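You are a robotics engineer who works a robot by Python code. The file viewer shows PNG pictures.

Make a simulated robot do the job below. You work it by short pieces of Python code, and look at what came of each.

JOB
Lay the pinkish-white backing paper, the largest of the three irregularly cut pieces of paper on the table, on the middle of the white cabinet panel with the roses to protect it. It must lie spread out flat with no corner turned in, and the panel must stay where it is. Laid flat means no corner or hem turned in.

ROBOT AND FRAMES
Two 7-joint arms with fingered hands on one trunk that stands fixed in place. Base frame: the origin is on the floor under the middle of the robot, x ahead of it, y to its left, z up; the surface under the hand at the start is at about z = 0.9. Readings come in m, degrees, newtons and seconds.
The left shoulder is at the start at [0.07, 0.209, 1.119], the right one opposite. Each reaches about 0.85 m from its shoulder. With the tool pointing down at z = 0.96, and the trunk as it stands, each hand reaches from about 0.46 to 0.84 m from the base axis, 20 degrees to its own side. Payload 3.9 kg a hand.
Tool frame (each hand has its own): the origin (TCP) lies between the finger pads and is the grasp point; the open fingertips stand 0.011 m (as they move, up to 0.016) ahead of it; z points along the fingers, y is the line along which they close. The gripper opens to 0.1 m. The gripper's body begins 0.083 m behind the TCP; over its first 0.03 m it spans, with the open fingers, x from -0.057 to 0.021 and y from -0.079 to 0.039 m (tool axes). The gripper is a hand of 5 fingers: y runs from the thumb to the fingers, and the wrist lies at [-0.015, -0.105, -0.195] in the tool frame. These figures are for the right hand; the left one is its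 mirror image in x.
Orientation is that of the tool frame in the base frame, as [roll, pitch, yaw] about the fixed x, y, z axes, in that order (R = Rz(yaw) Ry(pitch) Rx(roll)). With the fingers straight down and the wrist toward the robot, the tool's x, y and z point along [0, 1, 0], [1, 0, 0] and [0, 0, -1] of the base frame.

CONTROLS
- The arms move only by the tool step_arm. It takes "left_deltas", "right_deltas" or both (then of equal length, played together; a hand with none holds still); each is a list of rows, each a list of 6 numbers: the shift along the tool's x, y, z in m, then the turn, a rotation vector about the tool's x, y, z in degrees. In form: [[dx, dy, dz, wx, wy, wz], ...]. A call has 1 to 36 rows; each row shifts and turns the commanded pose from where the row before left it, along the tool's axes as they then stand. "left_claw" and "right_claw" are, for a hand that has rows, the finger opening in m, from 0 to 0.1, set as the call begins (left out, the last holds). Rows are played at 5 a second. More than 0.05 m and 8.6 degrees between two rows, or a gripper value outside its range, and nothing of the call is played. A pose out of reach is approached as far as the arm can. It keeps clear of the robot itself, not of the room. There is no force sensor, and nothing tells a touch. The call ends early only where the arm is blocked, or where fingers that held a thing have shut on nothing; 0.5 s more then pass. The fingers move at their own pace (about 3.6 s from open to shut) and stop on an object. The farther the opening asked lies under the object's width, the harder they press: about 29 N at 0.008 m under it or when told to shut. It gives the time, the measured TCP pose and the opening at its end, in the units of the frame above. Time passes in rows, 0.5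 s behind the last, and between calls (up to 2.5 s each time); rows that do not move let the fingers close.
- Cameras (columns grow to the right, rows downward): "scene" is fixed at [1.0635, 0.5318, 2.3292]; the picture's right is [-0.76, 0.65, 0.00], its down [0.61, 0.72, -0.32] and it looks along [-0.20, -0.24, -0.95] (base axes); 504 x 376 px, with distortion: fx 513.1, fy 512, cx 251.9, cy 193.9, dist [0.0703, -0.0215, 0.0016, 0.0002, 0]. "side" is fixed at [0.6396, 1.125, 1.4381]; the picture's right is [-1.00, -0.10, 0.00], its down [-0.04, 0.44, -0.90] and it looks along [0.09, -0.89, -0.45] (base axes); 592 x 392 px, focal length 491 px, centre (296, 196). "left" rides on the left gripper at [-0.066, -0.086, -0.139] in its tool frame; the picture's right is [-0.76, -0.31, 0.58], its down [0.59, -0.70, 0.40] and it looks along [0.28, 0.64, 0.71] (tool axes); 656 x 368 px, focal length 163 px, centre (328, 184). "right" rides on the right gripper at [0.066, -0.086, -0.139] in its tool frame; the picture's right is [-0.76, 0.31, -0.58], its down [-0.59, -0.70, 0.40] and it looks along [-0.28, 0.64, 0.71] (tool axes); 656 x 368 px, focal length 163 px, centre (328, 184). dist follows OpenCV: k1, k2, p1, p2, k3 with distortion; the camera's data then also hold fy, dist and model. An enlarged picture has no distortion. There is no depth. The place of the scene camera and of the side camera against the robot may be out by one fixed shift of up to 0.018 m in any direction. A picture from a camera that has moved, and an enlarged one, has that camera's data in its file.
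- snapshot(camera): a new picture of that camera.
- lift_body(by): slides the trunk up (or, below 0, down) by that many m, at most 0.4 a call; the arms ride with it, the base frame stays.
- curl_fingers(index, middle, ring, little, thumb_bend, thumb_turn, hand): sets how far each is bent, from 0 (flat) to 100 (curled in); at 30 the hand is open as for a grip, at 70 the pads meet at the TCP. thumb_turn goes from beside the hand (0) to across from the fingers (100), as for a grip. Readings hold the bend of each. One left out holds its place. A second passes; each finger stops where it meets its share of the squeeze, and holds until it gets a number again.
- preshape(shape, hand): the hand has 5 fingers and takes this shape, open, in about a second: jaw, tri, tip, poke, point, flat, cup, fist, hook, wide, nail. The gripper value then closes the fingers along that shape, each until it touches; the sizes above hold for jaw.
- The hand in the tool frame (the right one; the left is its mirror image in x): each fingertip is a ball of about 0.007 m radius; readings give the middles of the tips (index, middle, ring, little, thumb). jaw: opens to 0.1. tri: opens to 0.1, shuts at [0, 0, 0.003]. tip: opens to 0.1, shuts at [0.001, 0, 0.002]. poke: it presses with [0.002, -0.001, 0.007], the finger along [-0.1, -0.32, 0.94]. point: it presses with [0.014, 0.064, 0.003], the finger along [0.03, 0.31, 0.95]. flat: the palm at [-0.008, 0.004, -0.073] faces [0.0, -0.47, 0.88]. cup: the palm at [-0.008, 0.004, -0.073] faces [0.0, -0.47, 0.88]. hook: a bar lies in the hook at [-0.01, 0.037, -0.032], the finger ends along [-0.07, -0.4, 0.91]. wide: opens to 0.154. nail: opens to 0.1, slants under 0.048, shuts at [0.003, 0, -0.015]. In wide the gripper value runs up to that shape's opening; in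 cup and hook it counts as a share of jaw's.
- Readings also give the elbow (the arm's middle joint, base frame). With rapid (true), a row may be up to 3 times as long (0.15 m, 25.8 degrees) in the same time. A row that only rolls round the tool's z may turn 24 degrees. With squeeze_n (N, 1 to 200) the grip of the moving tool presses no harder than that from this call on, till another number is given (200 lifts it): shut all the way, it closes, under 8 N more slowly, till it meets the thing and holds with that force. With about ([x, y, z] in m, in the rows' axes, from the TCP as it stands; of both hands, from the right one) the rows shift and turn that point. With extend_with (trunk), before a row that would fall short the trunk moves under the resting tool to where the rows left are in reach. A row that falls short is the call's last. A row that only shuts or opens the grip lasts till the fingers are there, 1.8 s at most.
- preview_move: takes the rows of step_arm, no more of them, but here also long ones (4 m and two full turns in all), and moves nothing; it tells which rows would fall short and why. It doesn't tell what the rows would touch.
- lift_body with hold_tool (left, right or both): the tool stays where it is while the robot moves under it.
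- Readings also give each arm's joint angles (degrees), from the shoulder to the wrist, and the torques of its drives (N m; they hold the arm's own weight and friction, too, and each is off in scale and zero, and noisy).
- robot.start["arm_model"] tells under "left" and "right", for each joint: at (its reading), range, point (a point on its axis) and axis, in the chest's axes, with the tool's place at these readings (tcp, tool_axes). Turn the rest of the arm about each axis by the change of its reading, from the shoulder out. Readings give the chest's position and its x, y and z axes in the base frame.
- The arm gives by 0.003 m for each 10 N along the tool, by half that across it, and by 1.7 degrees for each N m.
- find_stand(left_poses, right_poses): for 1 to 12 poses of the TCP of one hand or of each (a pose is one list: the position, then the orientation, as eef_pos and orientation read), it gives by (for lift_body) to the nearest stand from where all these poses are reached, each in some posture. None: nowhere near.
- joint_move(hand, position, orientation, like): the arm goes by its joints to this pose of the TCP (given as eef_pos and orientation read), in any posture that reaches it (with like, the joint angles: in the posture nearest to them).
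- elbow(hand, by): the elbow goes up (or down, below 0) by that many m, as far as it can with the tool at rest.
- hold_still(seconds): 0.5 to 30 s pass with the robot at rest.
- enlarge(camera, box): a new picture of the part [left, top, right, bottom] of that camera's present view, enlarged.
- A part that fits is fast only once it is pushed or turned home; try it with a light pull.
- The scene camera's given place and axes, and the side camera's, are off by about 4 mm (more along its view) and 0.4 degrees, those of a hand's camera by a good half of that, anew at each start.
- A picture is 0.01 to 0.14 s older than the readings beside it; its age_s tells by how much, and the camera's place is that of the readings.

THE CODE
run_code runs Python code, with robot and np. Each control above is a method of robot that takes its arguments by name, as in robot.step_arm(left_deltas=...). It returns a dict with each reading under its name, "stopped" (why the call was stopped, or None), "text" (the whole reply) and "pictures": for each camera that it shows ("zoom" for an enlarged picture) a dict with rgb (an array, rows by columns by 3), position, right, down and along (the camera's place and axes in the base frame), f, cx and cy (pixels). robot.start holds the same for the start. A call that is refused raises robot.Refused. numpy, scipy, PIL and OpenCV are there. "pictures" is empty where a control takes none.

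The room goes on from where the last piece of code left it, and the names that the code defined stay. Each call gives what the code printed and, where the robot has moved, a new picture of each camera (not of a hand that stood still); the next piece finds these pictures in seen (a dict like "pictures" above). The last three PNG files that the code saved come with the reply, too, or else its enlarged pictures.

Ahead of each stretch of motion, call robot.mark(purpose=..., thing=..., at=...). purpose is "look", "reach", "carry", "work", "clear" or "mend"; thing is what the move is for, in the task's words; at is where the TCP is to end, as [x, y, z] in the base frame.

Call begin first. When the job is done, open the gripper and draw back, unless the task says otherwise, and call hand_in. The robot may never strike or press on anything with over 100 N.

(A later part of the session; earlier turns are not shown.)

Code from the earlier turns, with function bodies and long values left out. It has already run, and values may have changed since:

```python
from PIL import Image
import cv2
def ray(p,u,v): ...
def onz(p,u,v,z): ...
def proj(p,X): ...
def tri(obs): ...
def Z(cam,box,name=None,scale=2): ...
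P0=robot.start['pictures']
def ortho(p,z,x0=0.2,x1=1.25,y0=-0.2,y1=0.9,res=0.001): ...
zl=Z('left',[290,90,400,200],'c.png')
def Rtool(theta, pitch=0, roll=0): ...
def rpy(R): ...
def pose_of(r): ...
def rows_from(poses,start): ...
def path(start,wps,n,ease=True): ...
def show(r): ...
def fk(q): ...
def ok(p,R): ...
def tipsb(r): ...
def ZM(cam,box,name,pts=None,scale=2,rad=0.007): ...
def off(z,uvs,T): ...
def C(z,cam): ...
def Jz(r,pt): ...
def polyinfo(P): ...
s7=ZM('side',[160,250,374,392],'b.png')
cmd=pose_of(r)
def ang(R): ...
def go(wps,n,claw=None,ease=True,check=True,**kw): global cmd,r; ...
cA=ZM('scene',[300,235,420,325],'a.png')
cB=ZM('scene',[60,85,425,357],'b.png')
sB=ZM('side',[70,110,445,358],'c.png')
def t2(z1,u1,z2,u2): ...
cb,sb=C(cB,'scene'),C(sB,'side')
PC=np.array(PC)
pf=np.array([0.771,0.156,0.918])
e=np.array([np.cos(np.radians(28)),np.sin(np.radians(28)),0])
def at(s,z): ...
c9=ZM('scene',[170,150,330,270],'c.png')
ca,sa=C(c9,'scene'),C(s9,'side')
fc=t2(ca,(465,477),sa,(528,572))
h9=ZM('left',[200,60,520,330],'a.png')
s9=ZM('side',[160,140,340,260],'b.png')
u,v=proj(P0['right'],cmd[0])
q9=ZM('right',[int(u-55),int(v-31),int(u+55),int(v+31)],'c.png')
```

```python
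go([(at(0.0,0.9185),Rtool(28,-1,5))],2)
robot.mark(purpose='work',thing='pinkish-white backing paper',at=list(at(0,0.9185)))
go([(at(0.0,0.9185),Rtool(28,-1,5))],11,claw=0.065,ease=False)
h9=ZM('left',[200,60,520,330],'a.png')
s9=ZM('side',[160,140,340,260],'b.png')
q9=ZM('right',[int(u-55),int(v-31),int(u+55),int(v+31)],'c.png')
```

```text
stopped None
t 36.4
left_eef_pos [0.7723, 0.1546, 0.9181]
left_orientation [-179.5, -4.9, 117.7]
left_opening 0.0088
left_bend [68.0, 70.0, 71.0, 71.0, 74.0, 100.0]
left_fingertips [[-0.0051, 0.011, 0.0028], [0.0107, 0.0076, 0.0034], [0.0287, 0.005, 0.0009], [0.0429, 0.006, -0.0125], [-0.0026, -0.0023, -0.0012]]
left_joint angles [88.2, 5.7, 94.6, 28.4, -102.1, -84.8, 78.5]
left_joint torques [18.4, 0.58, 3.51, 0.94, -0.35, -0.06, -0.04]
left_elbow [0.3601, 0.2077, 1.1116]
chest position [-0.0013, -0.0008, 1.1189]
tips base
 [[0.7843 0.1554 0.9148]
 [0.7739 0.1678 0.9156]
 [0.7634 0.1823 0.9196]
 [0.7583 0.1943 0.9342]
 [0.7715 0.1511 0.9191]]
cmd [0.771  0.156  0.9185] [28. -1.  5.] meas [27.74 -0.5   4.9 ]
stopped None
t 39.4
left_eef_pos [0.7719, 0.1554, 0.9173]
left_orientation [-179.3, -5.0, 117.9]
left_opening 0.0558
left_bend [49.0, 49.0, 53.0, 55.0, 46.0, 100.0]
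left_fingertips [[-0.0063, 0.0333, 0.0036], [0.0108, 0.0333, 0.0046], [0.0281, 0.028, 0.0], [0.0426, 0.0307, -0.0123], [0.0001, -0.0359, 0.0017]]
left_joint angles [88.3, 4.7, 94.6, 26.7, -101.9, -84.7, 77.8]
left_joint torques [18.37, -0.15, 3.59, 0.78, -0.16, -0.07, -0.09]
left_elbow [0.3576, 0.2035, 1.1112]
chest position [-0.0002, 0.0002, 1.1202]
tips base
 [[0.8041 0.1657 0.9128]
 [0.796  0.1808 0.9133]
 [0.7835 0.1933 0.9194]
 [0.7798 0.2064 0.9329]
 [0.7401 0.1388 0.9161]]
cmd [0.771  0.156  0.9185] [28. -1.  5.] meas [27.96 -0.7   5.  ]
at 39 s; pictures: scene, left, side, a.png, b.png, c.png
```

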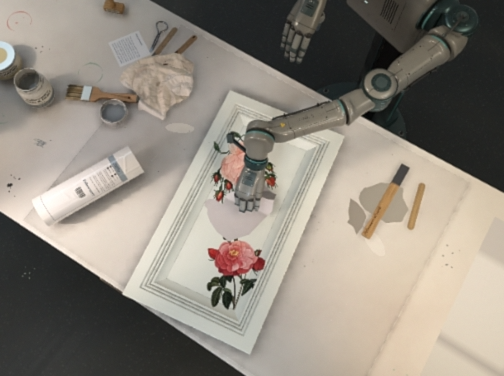

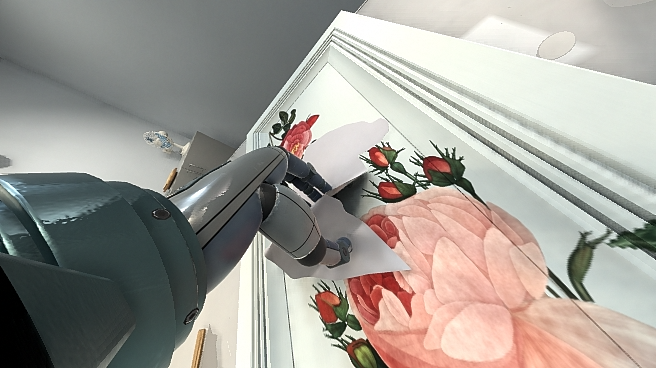

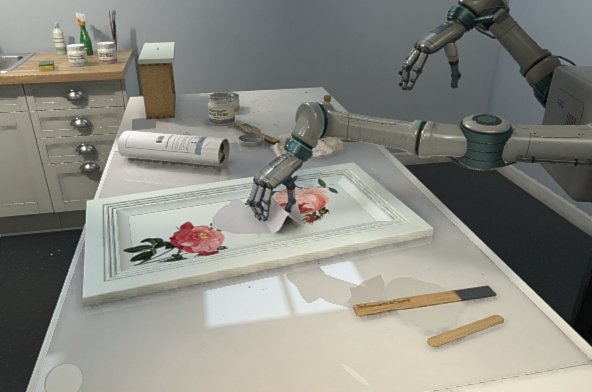

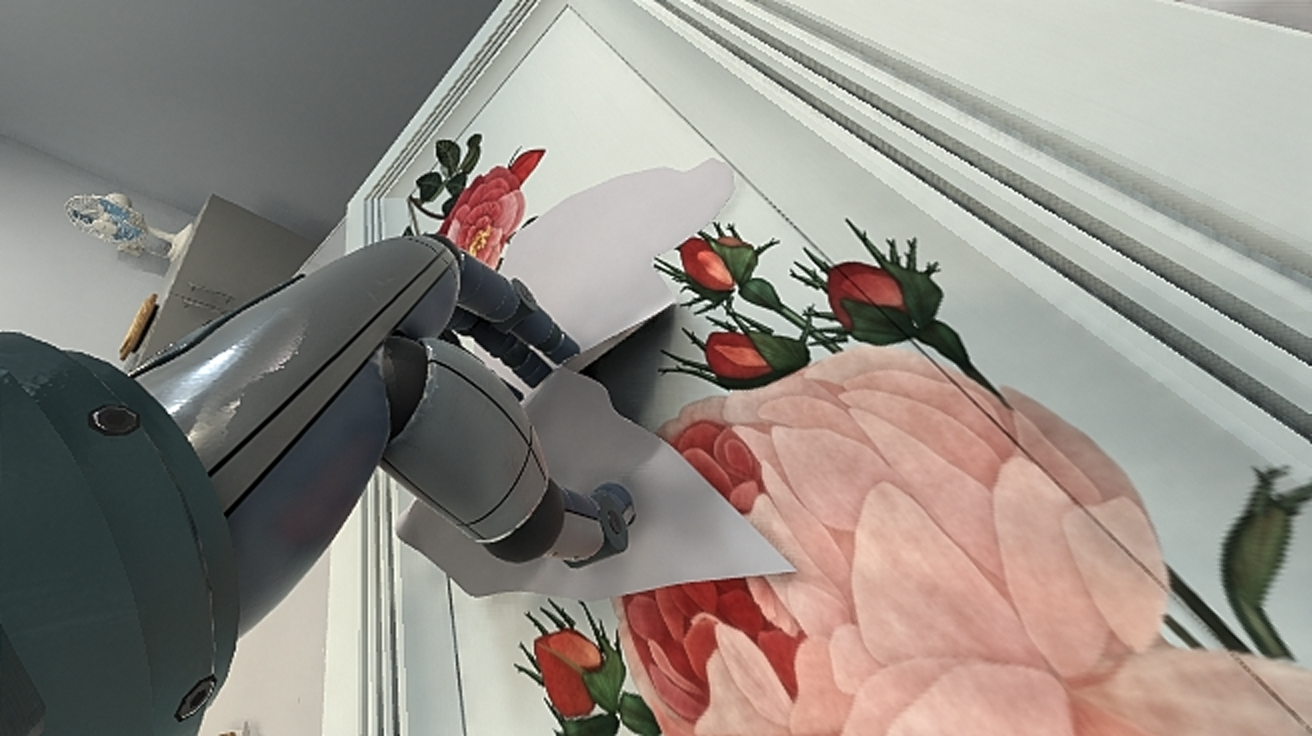

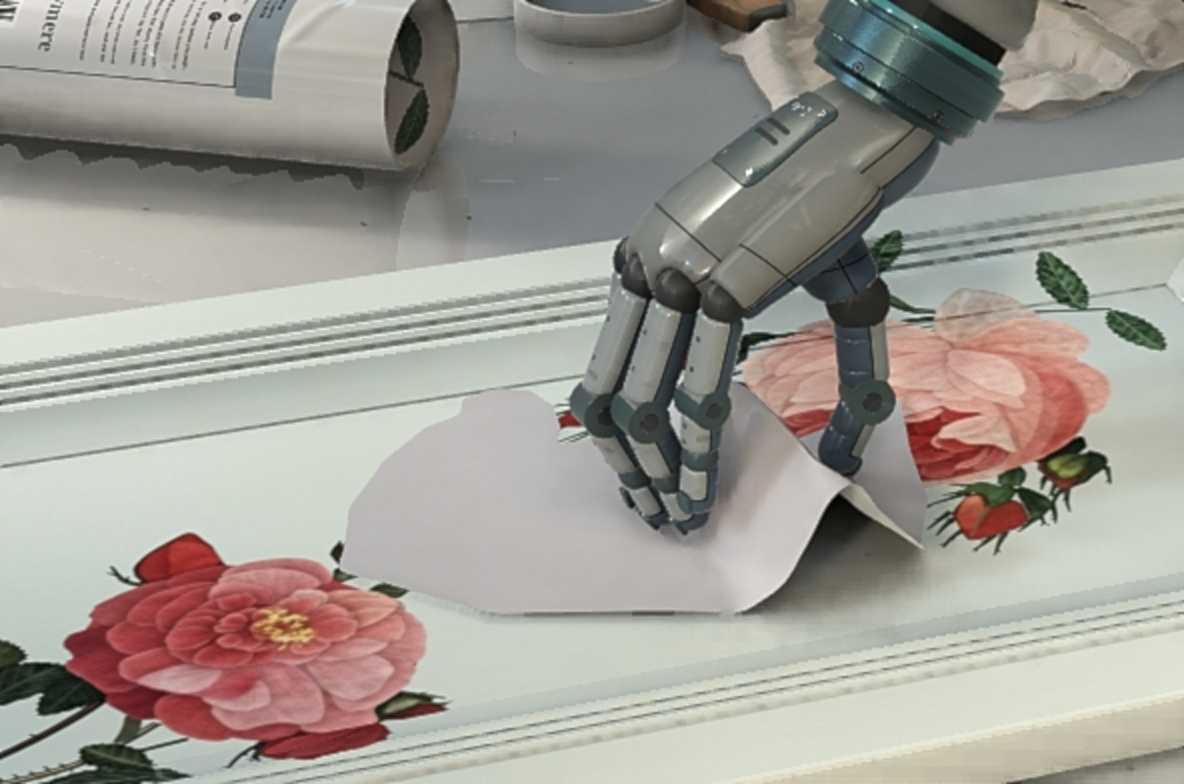

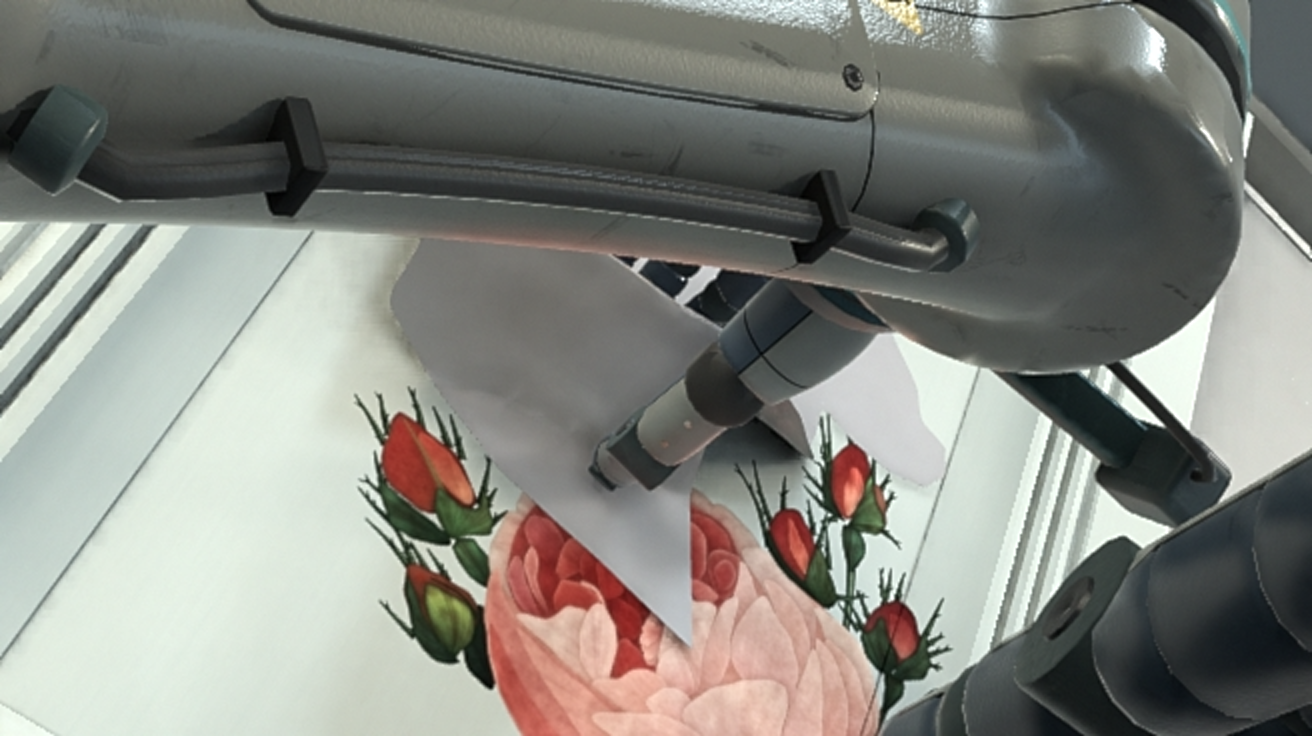

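```python
go([(at(0.0,0.9168),Rtool(28,-0.5,5))],9,claw=0.1,ease=False)
h9=ZM('left',[200,60,520,330],'a.png')
s9=ZM('side',[180,160,330,260],'b.png')
c9=ZM('scene',[170,145,330,265],'c.png')
```

```text
stopped None
t 41.5
left_eef_pos [0.7716, 0.1559, 0.9164]
left_orientation [-179.7, -5.2, 117.8]
left_opening 0.0996
left_bend [30.0, 30.0, 30.0, 31.0, 28.0, 98.0]
left_fingertips [[-0.0056, 0.0559, -0.0002], [0.0113, 0.057, 0.0038], [0.0277, 0.057, 0.0], [0.043, 0.0526, -0.0208], [0.0011, -0.0572, 0.0029]]
left_joint angles [88.2, 5.2, 94.2, 27.8, -102.1, -84.6, 78.4]
left_joint torques [18.42, 0.09, 3.44, 0.51, -0.23, 0.04, -0.06]
left_elbow [0.3583, 0.2069, 1.1114]
chest position [-0.0003, 0.0002, 1.1202]
tips base
 [[0.8236 0.177  0.9158]
 [0.8166 0.1928 0.9133]
 [0.8091 0.2069 0.9186]
 [0.7991 0.2167 0.9407]
 [0.7204 0.1304 0.9139]]
cmd [0.771  0.156  0.9168] [28.  -0.5  5. ] meas [27.83 -0.3   5.2 ]
at 41 s; pictures: scene, left, side, a.png, b.png, c.png
```

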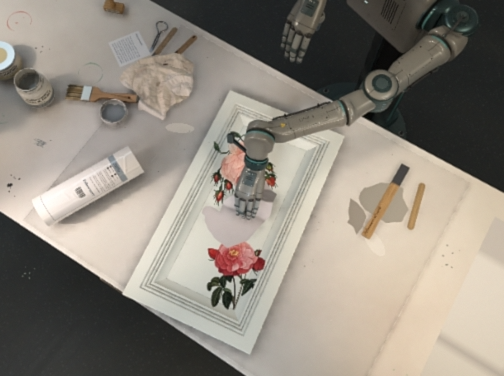

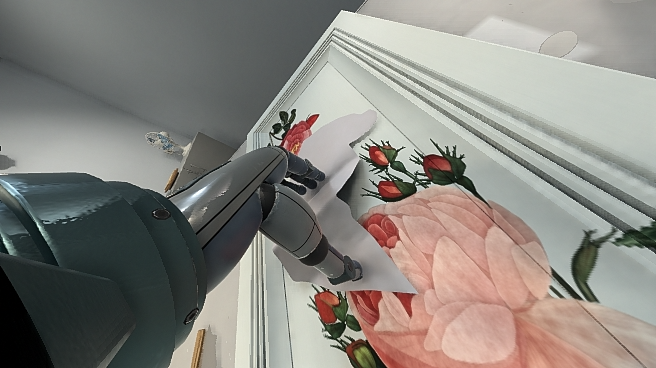

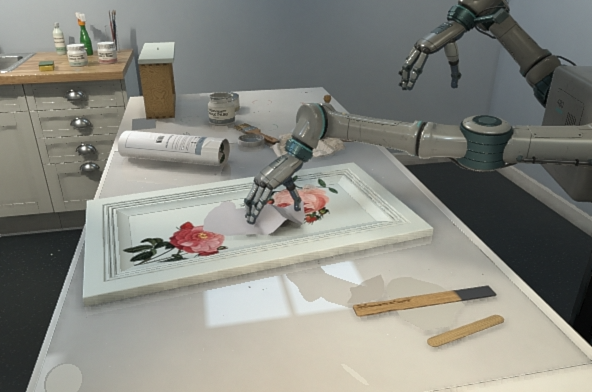

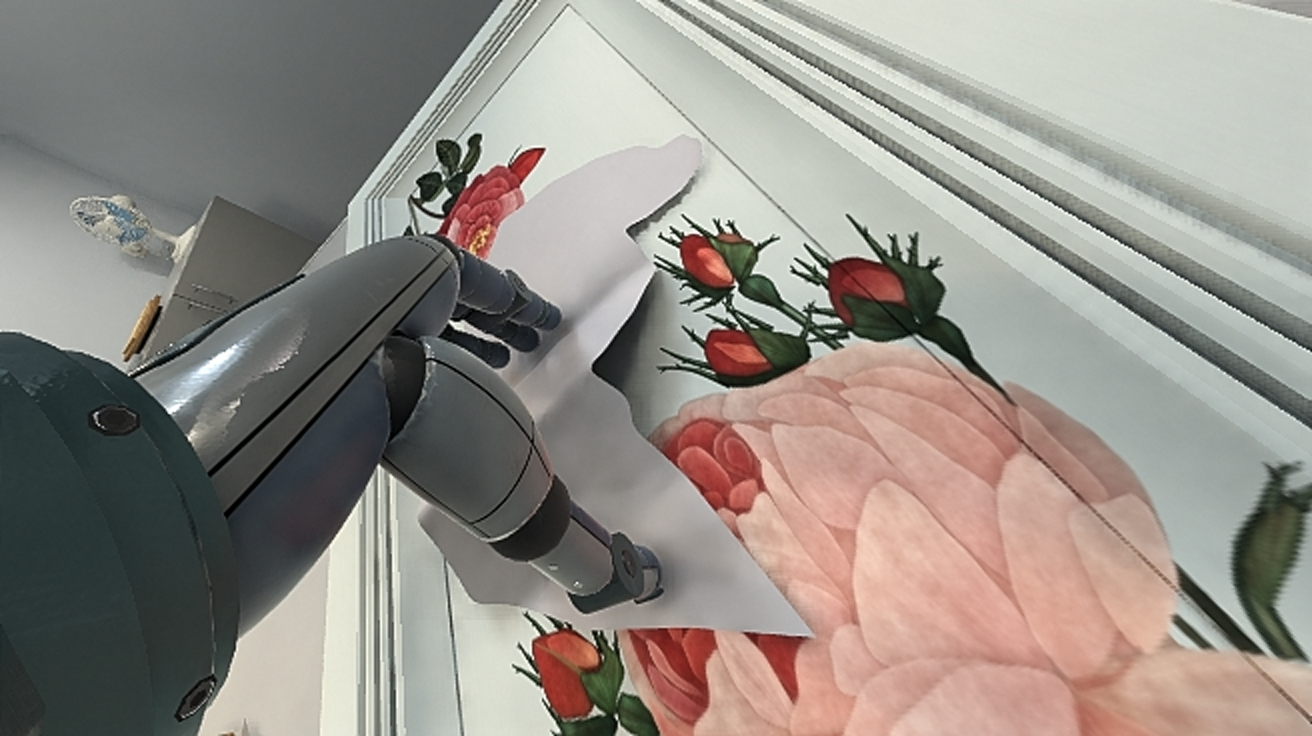

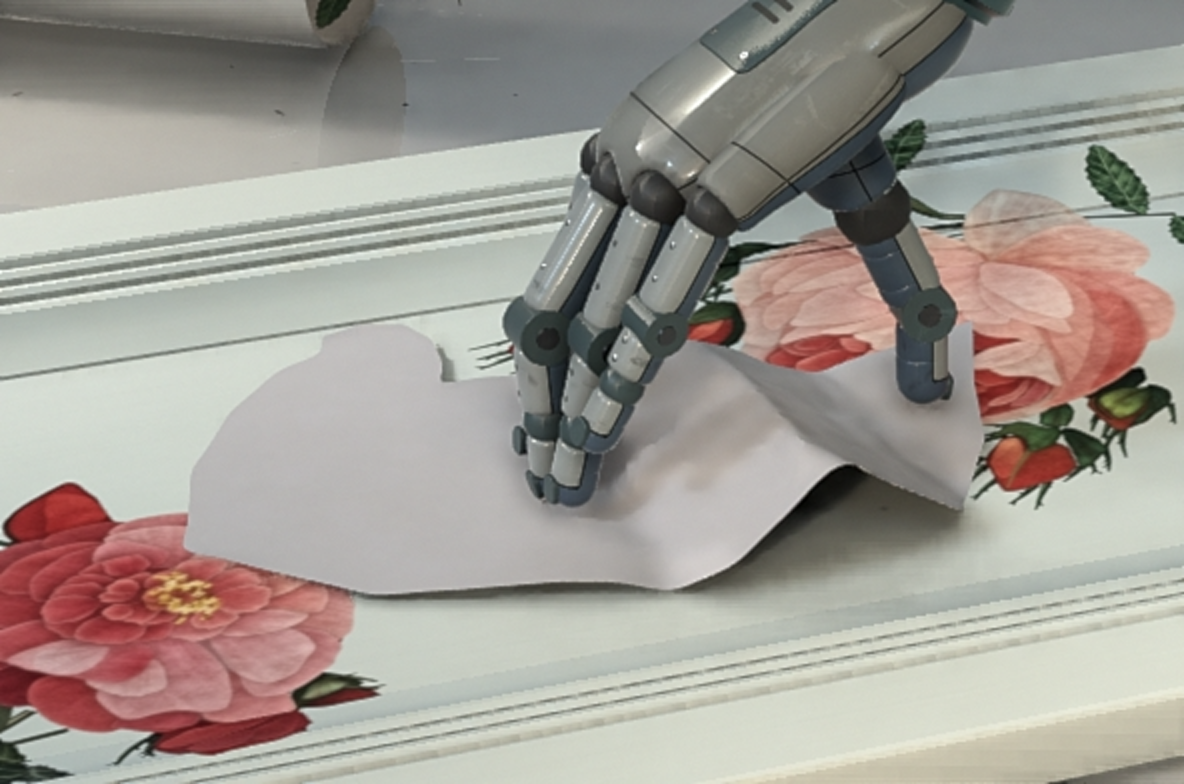

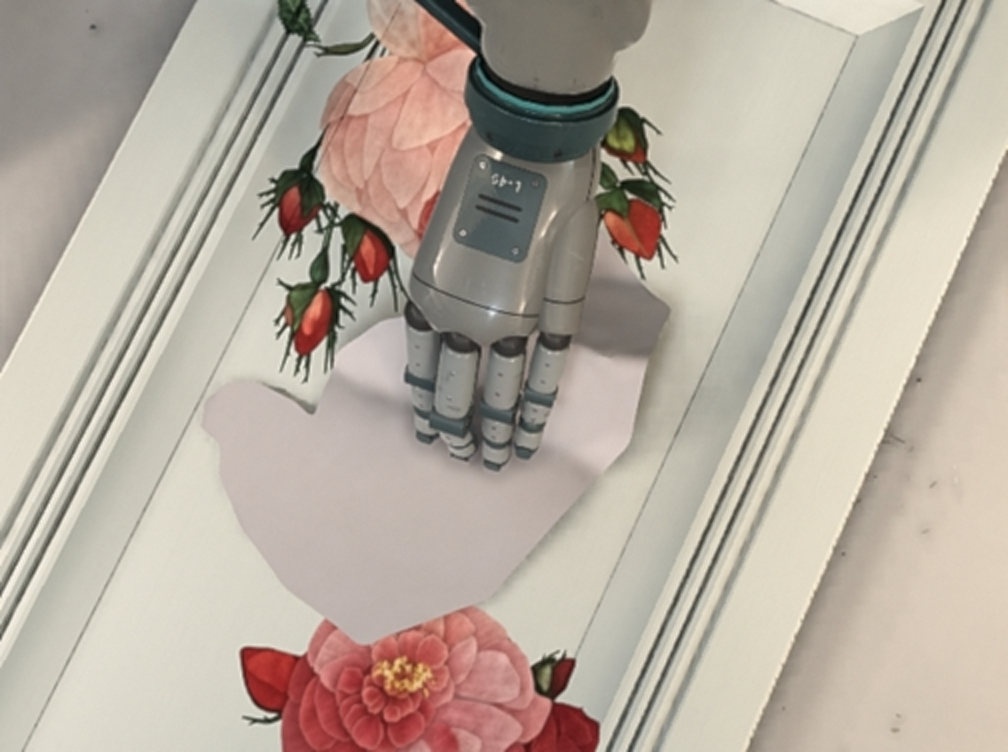

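```python
robot.mark(purpose='clear',thing='pinkish-white backing paper',at=list(at(-0.08,0.97)))
go([(at(0.0,0.935),Rtool(28,-0.5,5)),(at(-0.025,0.963),Rtool(27,2,3)),(at(-0.08,0.97),Rtool(26,6,0))],8)
h9=ZM('left',[200,60,520,330],'a.png')
s9=ZM('side',[180,160,330,260],'b.png')
c9=ZM('scene',[170,145,330,265],'c.png')
```

```text
stopped None
t 43.5
left_eef_pos [0.7017, 0.1172, 0.966]
left_orientation [173.9, -0.1, 116.2]
left_opening 0.0986
left_bend [30.0, 31.0, 30.0, 30.0, 29.0, 98.0]
left_fingertips [[-0.0056, 0.0559, -0.0002], [0.0107, 0.0562, 0.0042], [0.0277, 0.057, 0.0], [0.043, 0.0526, -0.0208], [0.0011, -0.0572, 0.0029]]
left_joint angles [88.5, 26.5, 97.1, 76.2, -102.7, -102.1, 107.2]
left_joint torques [18.68, 0.27, 8.67, 0.55, -0.72, -0.35, 0.0]
left_elbow [0.3413, 0.3093, 1.1166]
chest position [0.0003, 0.0002, 1.1199]
tips base
 [[0.754  0.1367 0.9721]
 [0.7475 0.1517 0.9678]
 [0.7403 0.1671 0.9721]
 [0.7277 0.1779 0.9923]
 [0.6505 0.0932 0.957 ]]
cmd [0.7004 0.1184 0.97  ] [26.  6. -0.] meas [26.19  6.1   0.1 ]
at 43 s; pictures: scene, left, side, a.png, b.png, c.png
```

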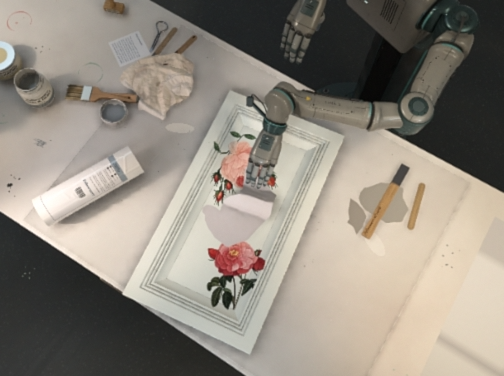

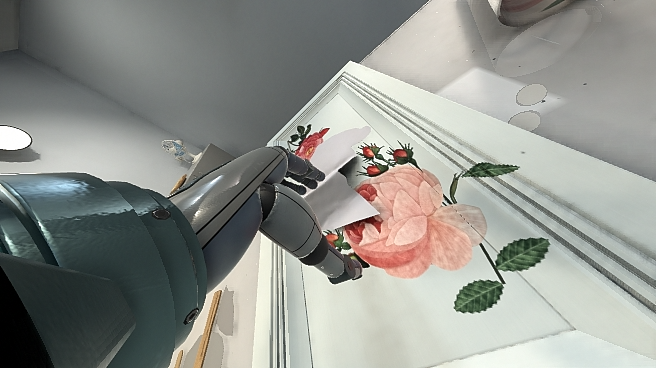

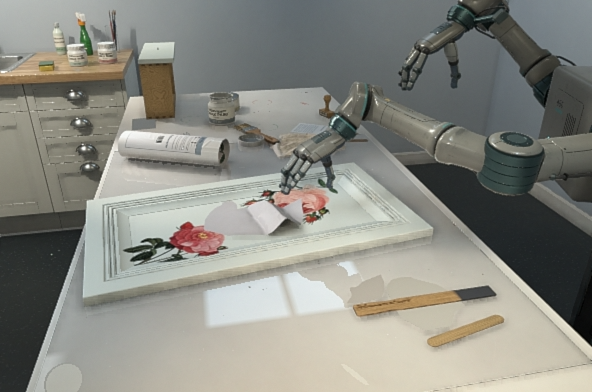

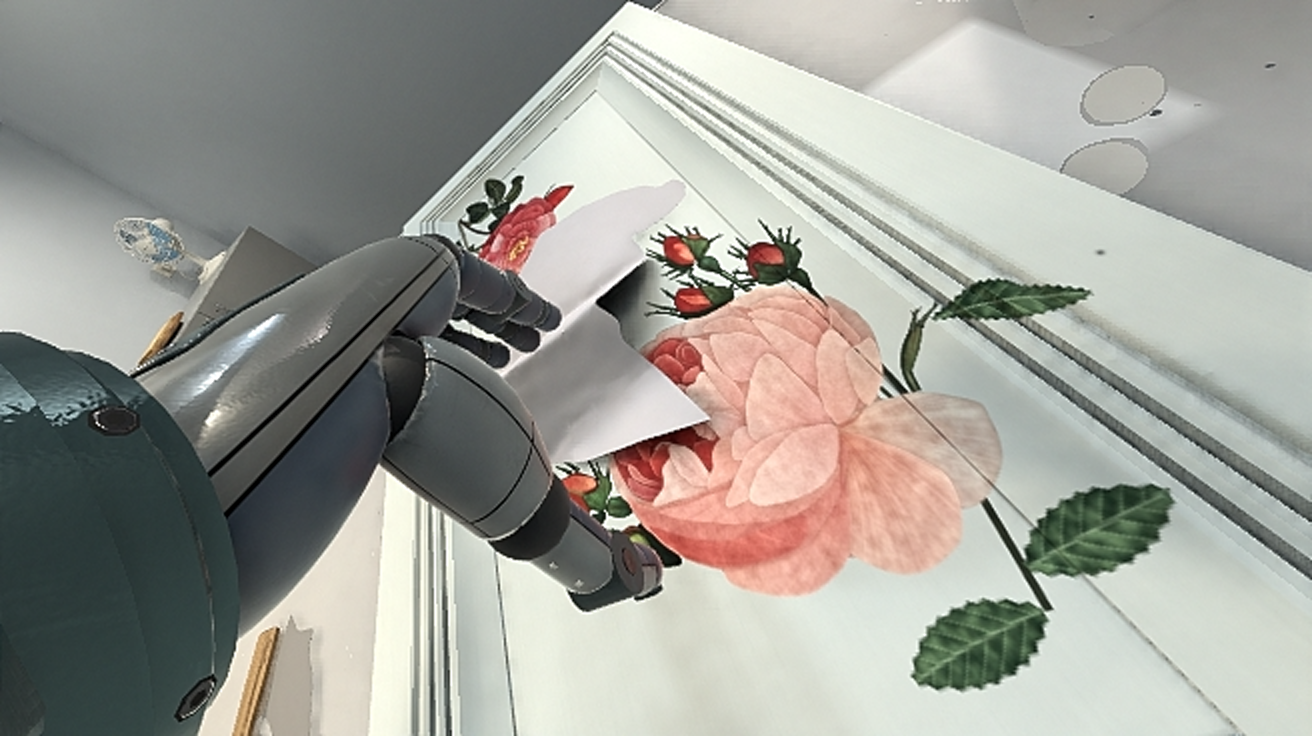

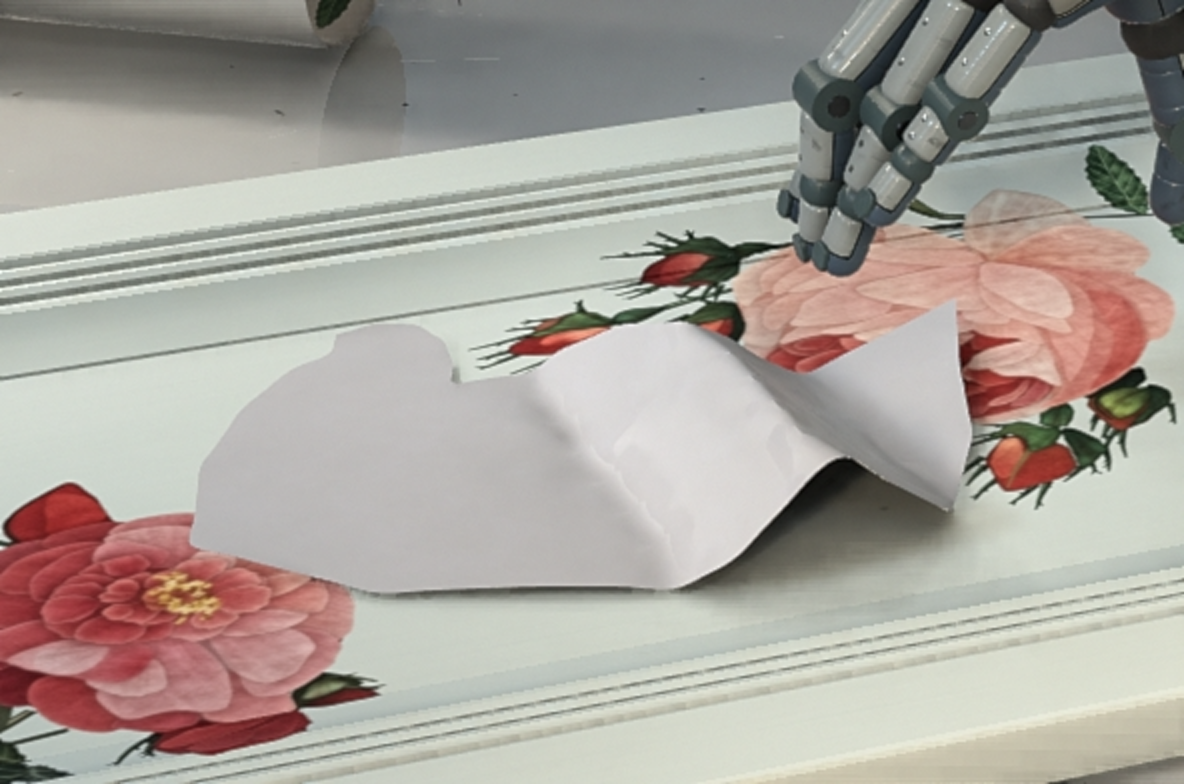

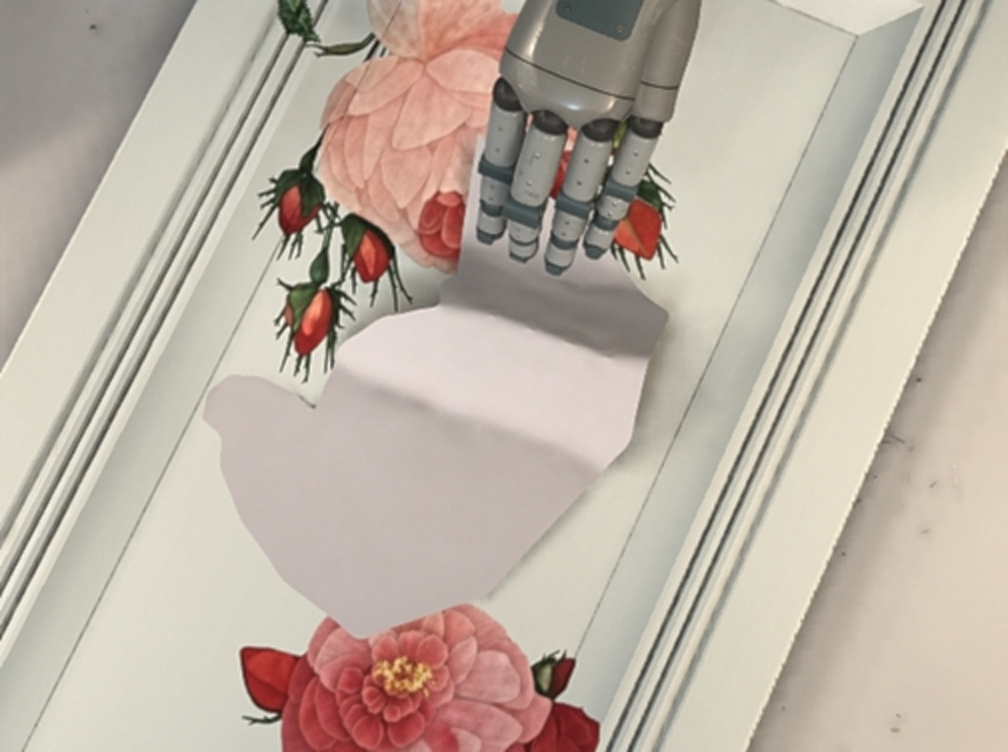

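```python
ca,sa=C(c9,'scene'),C(s9,'side')
for n,u1,u2 in [('farc',(360,638),(191,545)),('c2',(487,598),(378,592)),('valleyL',(603,473),(680,587)),('c3',(631,444),(738,560)),('ridgeL',(650,357),(845,458)),('cornerL',(668,315),(951,512)),('ridgeR',(441,306),(683,322)),('valleyR',(337,358),(534,374)),('notch',(314,408),(455,382))]:
    print(n,t2(ca,u1,sa,u2))
print('tip',t2(h9,(709,420),sa,(955,298)))
print('ridgeR',t2(h9,(595,300),sa,(683,322)))
print('nearvalleyR',t2(h9,(625,340),sa,(808,374)))
print('bend',onz(sa,971/2,430/2,0.908))
u,v=proj(P0['right'],[0.78,0.16,0.915])
q9=ZM('right',[int(u-55),int(v-31),int(u+55),int(v+31)],'c.png')
```

```text
farc (array([0.9121, 0.2309, 0.9072]), [0.0005, 0.0005])
c2 (array([0.8559, 0.2536, 0.9087]), [0.0006, 0.0006])
valleyL (array([0.7768, 0.2428, 0.9082]), [0.0013, 0.0013])
c3 (array([0.7605, 0.2427, 0.9176]), [0.0008, 0.0008])
ridgeL (array([0.7329, 0.2218, 0.9391]), [0.0004, 0.0004])
cornerL (array([0.7065, 0.2064, 0.9147]), [0.0005, 0.0005])
ridgeR (array([0.7891, 0.1413, 0.9363]), [0.0004, 0.0004])
valleyR (array([0.8369, 0.122 , 0.9069]), [0.0011, 0.0011])
notch (array([0.8594, 0.1339, 0.9089]), [0.0002, 0.0002])
tip (array([0.7155, 0.0847, 0.919 ]), [0.0002, 0.0002])
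ridgeR (array([0.7894, 0.1412, 0.936 ]), [0.0001, 0.0001])
nearvalleyR (array([0.7606, 0.1294, 0.9188]), [0.0069, 0.0069])
bend [0.7055 0.1466 0.908 ]
at 43 s; pictures: c.png
```

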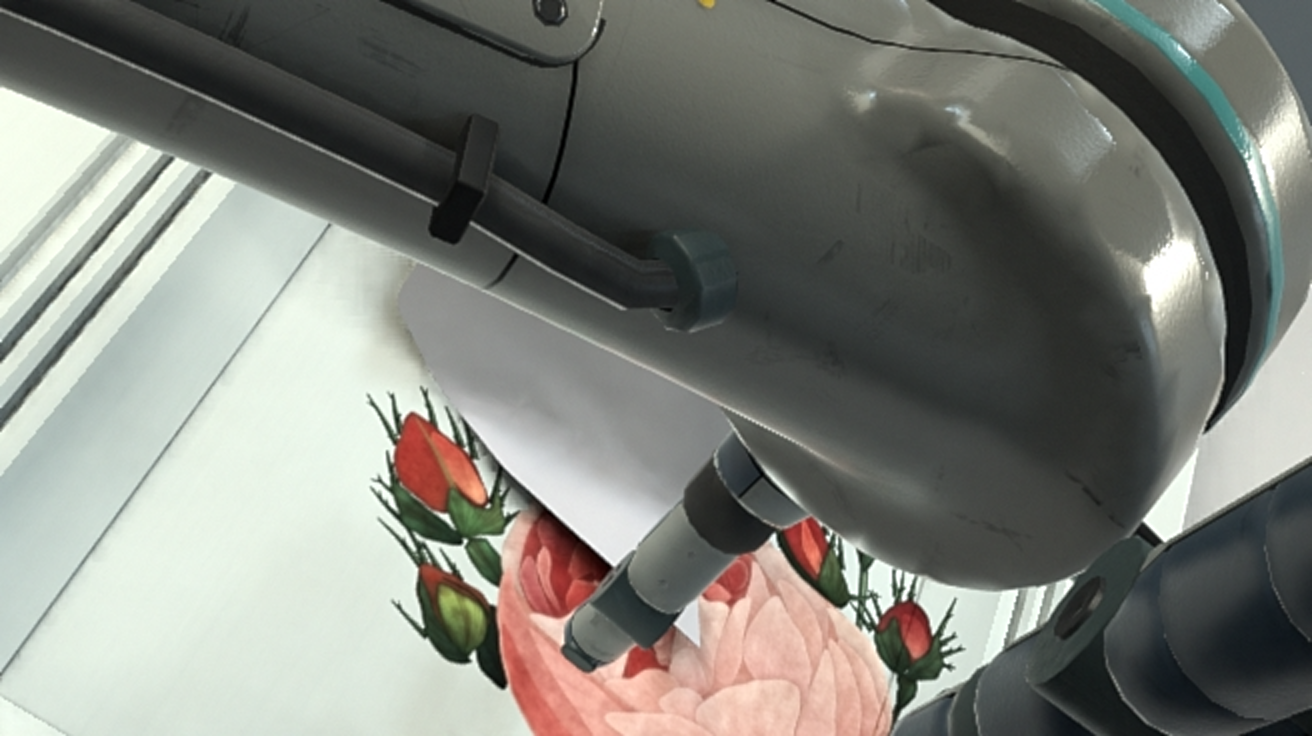

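```python
R4=Rtool(44,-1.6,-2)
pp=np.array([0.7665,0.172,0])-R4@np.array([0.011,0.040,0.0036]);pp[2]=0.9165
robot.mark(purpose='work',thing='pinkish-white backing paper',at=list(pp))
print(pp)
ps=path(cmd,[(pp+[0,0,0.042],R4)],7)
ps+=path(ps[-1],[(pp,R4)],8)
rows=rows_from(ps,cmd);t=robot.preview_move(left_deltas=rows)['text'];print(t)
assert t.startswith('every row')
r=robot.step_arm(left_deltas=rows,left_claw=0.066);cmd=ps[-1];show(r);print(ang(pose_of(r)[1]))
def look():
    global h9,s9,c9
    h9=ZM('left',[200,60,520,330],'a.png')
    s9=ZM('side',[180,160,330,260],'b.png')
    c9=ZM('scene',[170,145,330,265],'c.png')
look()
```

```text
[0.7454 0.1365 0.9165]
every row is in reach
left fingertips at the last pose, as now bent (base frame): [[0.791, 0.17, 0.912], [0.779, 0.182, 0.908], [0.768, 0.195, 0.911], [0.754, 0.204, 0.931], [0.704, 0.095, 0.912]]
stopped None
t 46.7
left_eef_pos [0.745, 0.1359, 0.9182]
left_orientation [-179.1, 2.1, 133.9]
left_opening 0.0662
left_bend [43.0, 44.0, 43.0, 43.0, 44.0, 99.0]
left_fingertips [[-0.0061, 0.0399, 0.0033], [0.0108, 0.0398, 0.0024], [0.0285, 0.0413, 0.0005], [0.0433, 0.0408, -0.0146], [0.0004, -0.0408, 0.0026]]
left_joint angles [86.6, 11.4, 96.7, 44.1, -101.3, -98.3, 109.0]
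left_joint torques [15.44, 0.01, 4.39, 0.6, 0.14, -0.12, -0.02]
left_elbow [0.3595, 0.2374, 1.1067]
chest position [-0.0008, -0.0007, 1.12]
tips base
 [[0.778  0.159  0.9145]
 [0.7662 0.1712 0.9148]
 [0.755  0.185  0.916 ]
 [0.7442 0.1959 0.9306]
 [0.7153 0.1078 0.9162]]
[43.87 -0.9  -2.1 ]
at 47 s; pictures: scene, left, side, a.png, b.png, c.png
```

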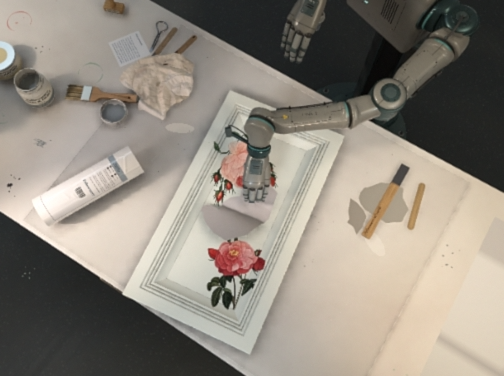

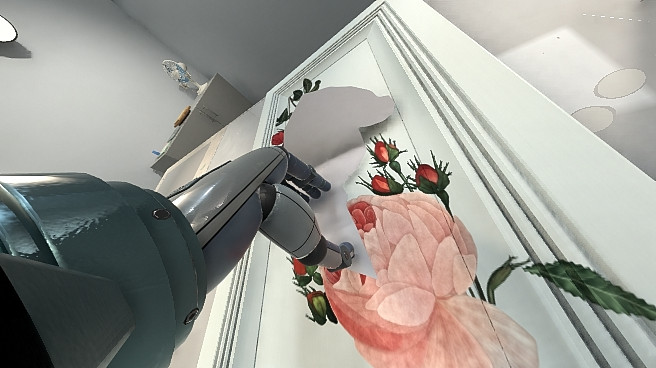

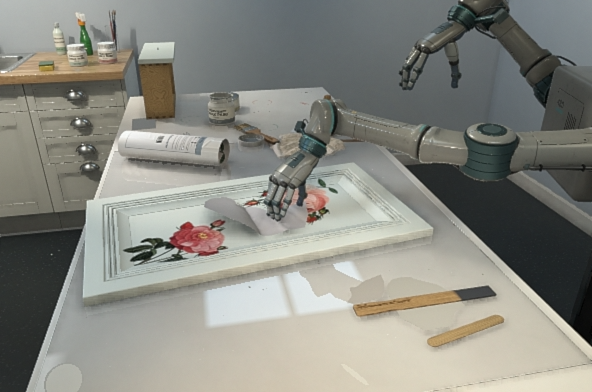

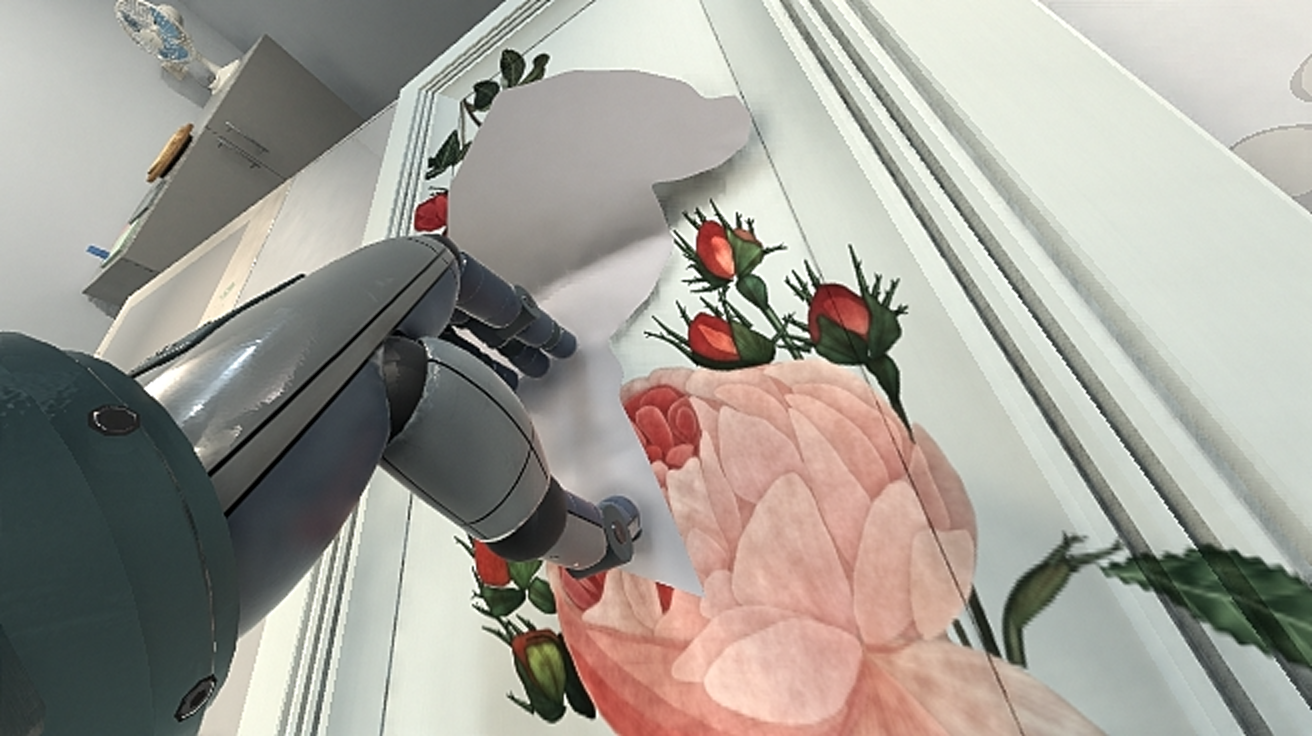

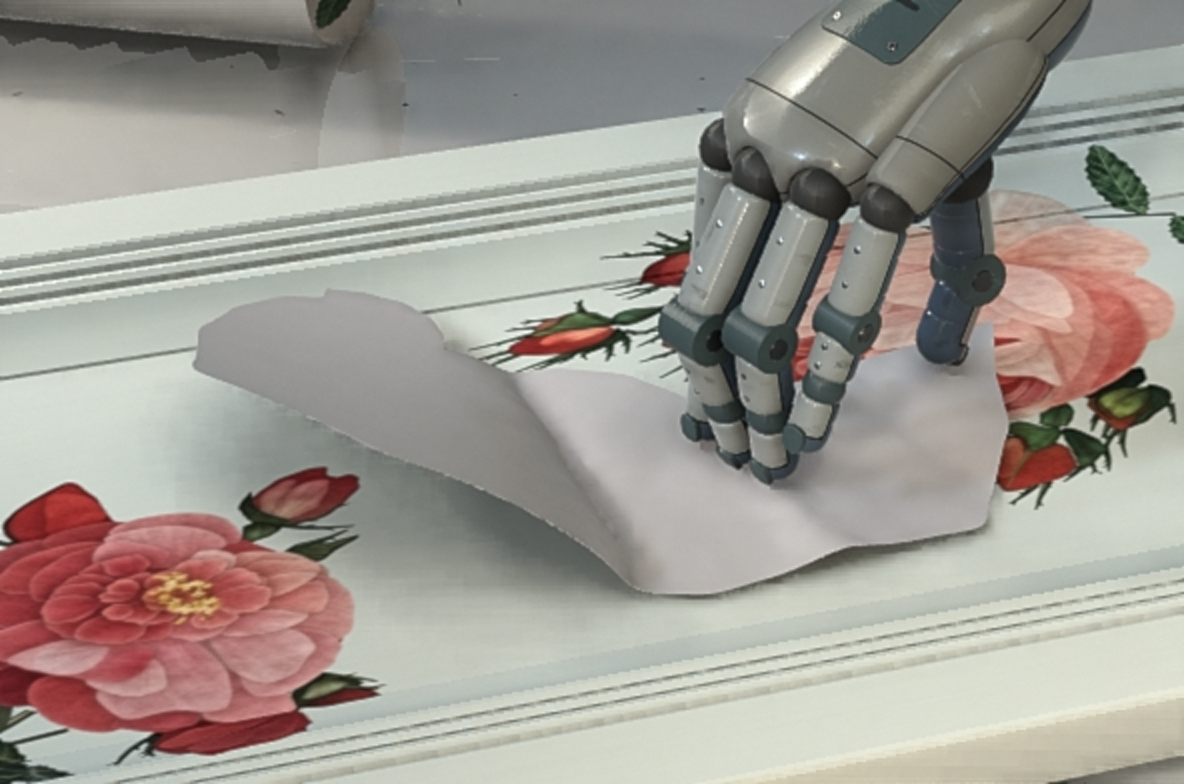

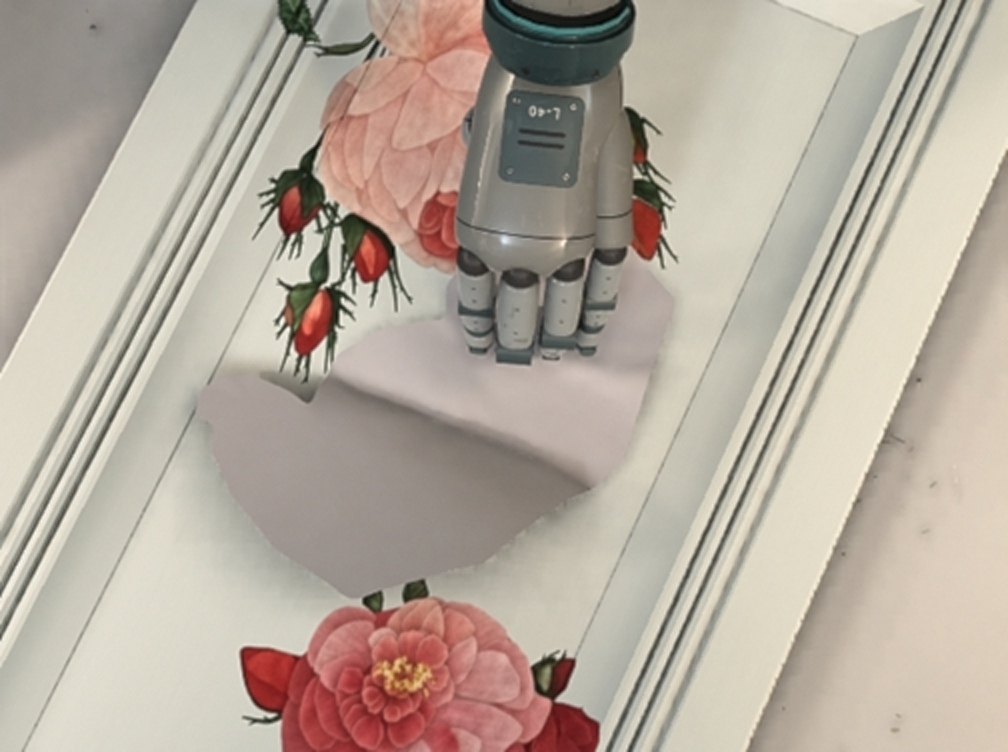

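```python
sA=s9
r=robot.hold_still(seconds=2.0)
sB2=robot.enlarge(camera='side',box=[180,160,330,260])['pictures']['zoom']
Image.fromarray(np.vstack([cv2.resize(z['rgb'][120:316],None,fx=2,fy=2) for z in (sA,sB2)])).save('d.png')
go([(cmd[0]+[0,0,0.042],Rtool(36,-1.6,-2))],6)
s9=ZM('side',[180,160,330,260],'b.png')
c9=ZM('scene',[170,145,330,265],'c.png')
```

```text
stopped None
t 51.0
left_eef_pos [0.7468, 0.1363, 0.9552]
left_orientation [-178.6, 2.1, 126.3]
left_opening 0.0667
left_bend [43.0, 44.0, 43.0, 43.0, 44.0, 99.0]
left_fingertips [[-0.0061, 0.0399, 0.0033], [0.0106, 0.0391, 0.0029], [0.0285, 0.0413, 0.0005], [0.0433, 0.0408, -0.0146], [0.0004, -0.0408, 0.0026]]
left_joint angles [89.8, 14.8, 97.4, 48.6, -98.1, -97.7, 101.1]
left_joint torques [20.36, 0.66, 6.55, 0.97, -0.62, -0.18, -0.03]
left_elbow [0.3535, 0.2553, 1.1234]
chest position [0.0002, 0.0006, 1.1192]
tips base
 [[0.7826 0.1548 0.9512]
 [0.7721 0.1678 0.951 ]
 [0.7632 0.1836 0.9526]
 [0.754  0.1959 0.9672]
 [0.7137 0.1124 0.9536]]
cmd [0.7454 0.1365 0.9585] [36.  -1.6 -2. ] meas [36.25 -1.4  -2.1 ]
at 51 s; pictures: scene, left, side, d.png, b.png, c.png
```

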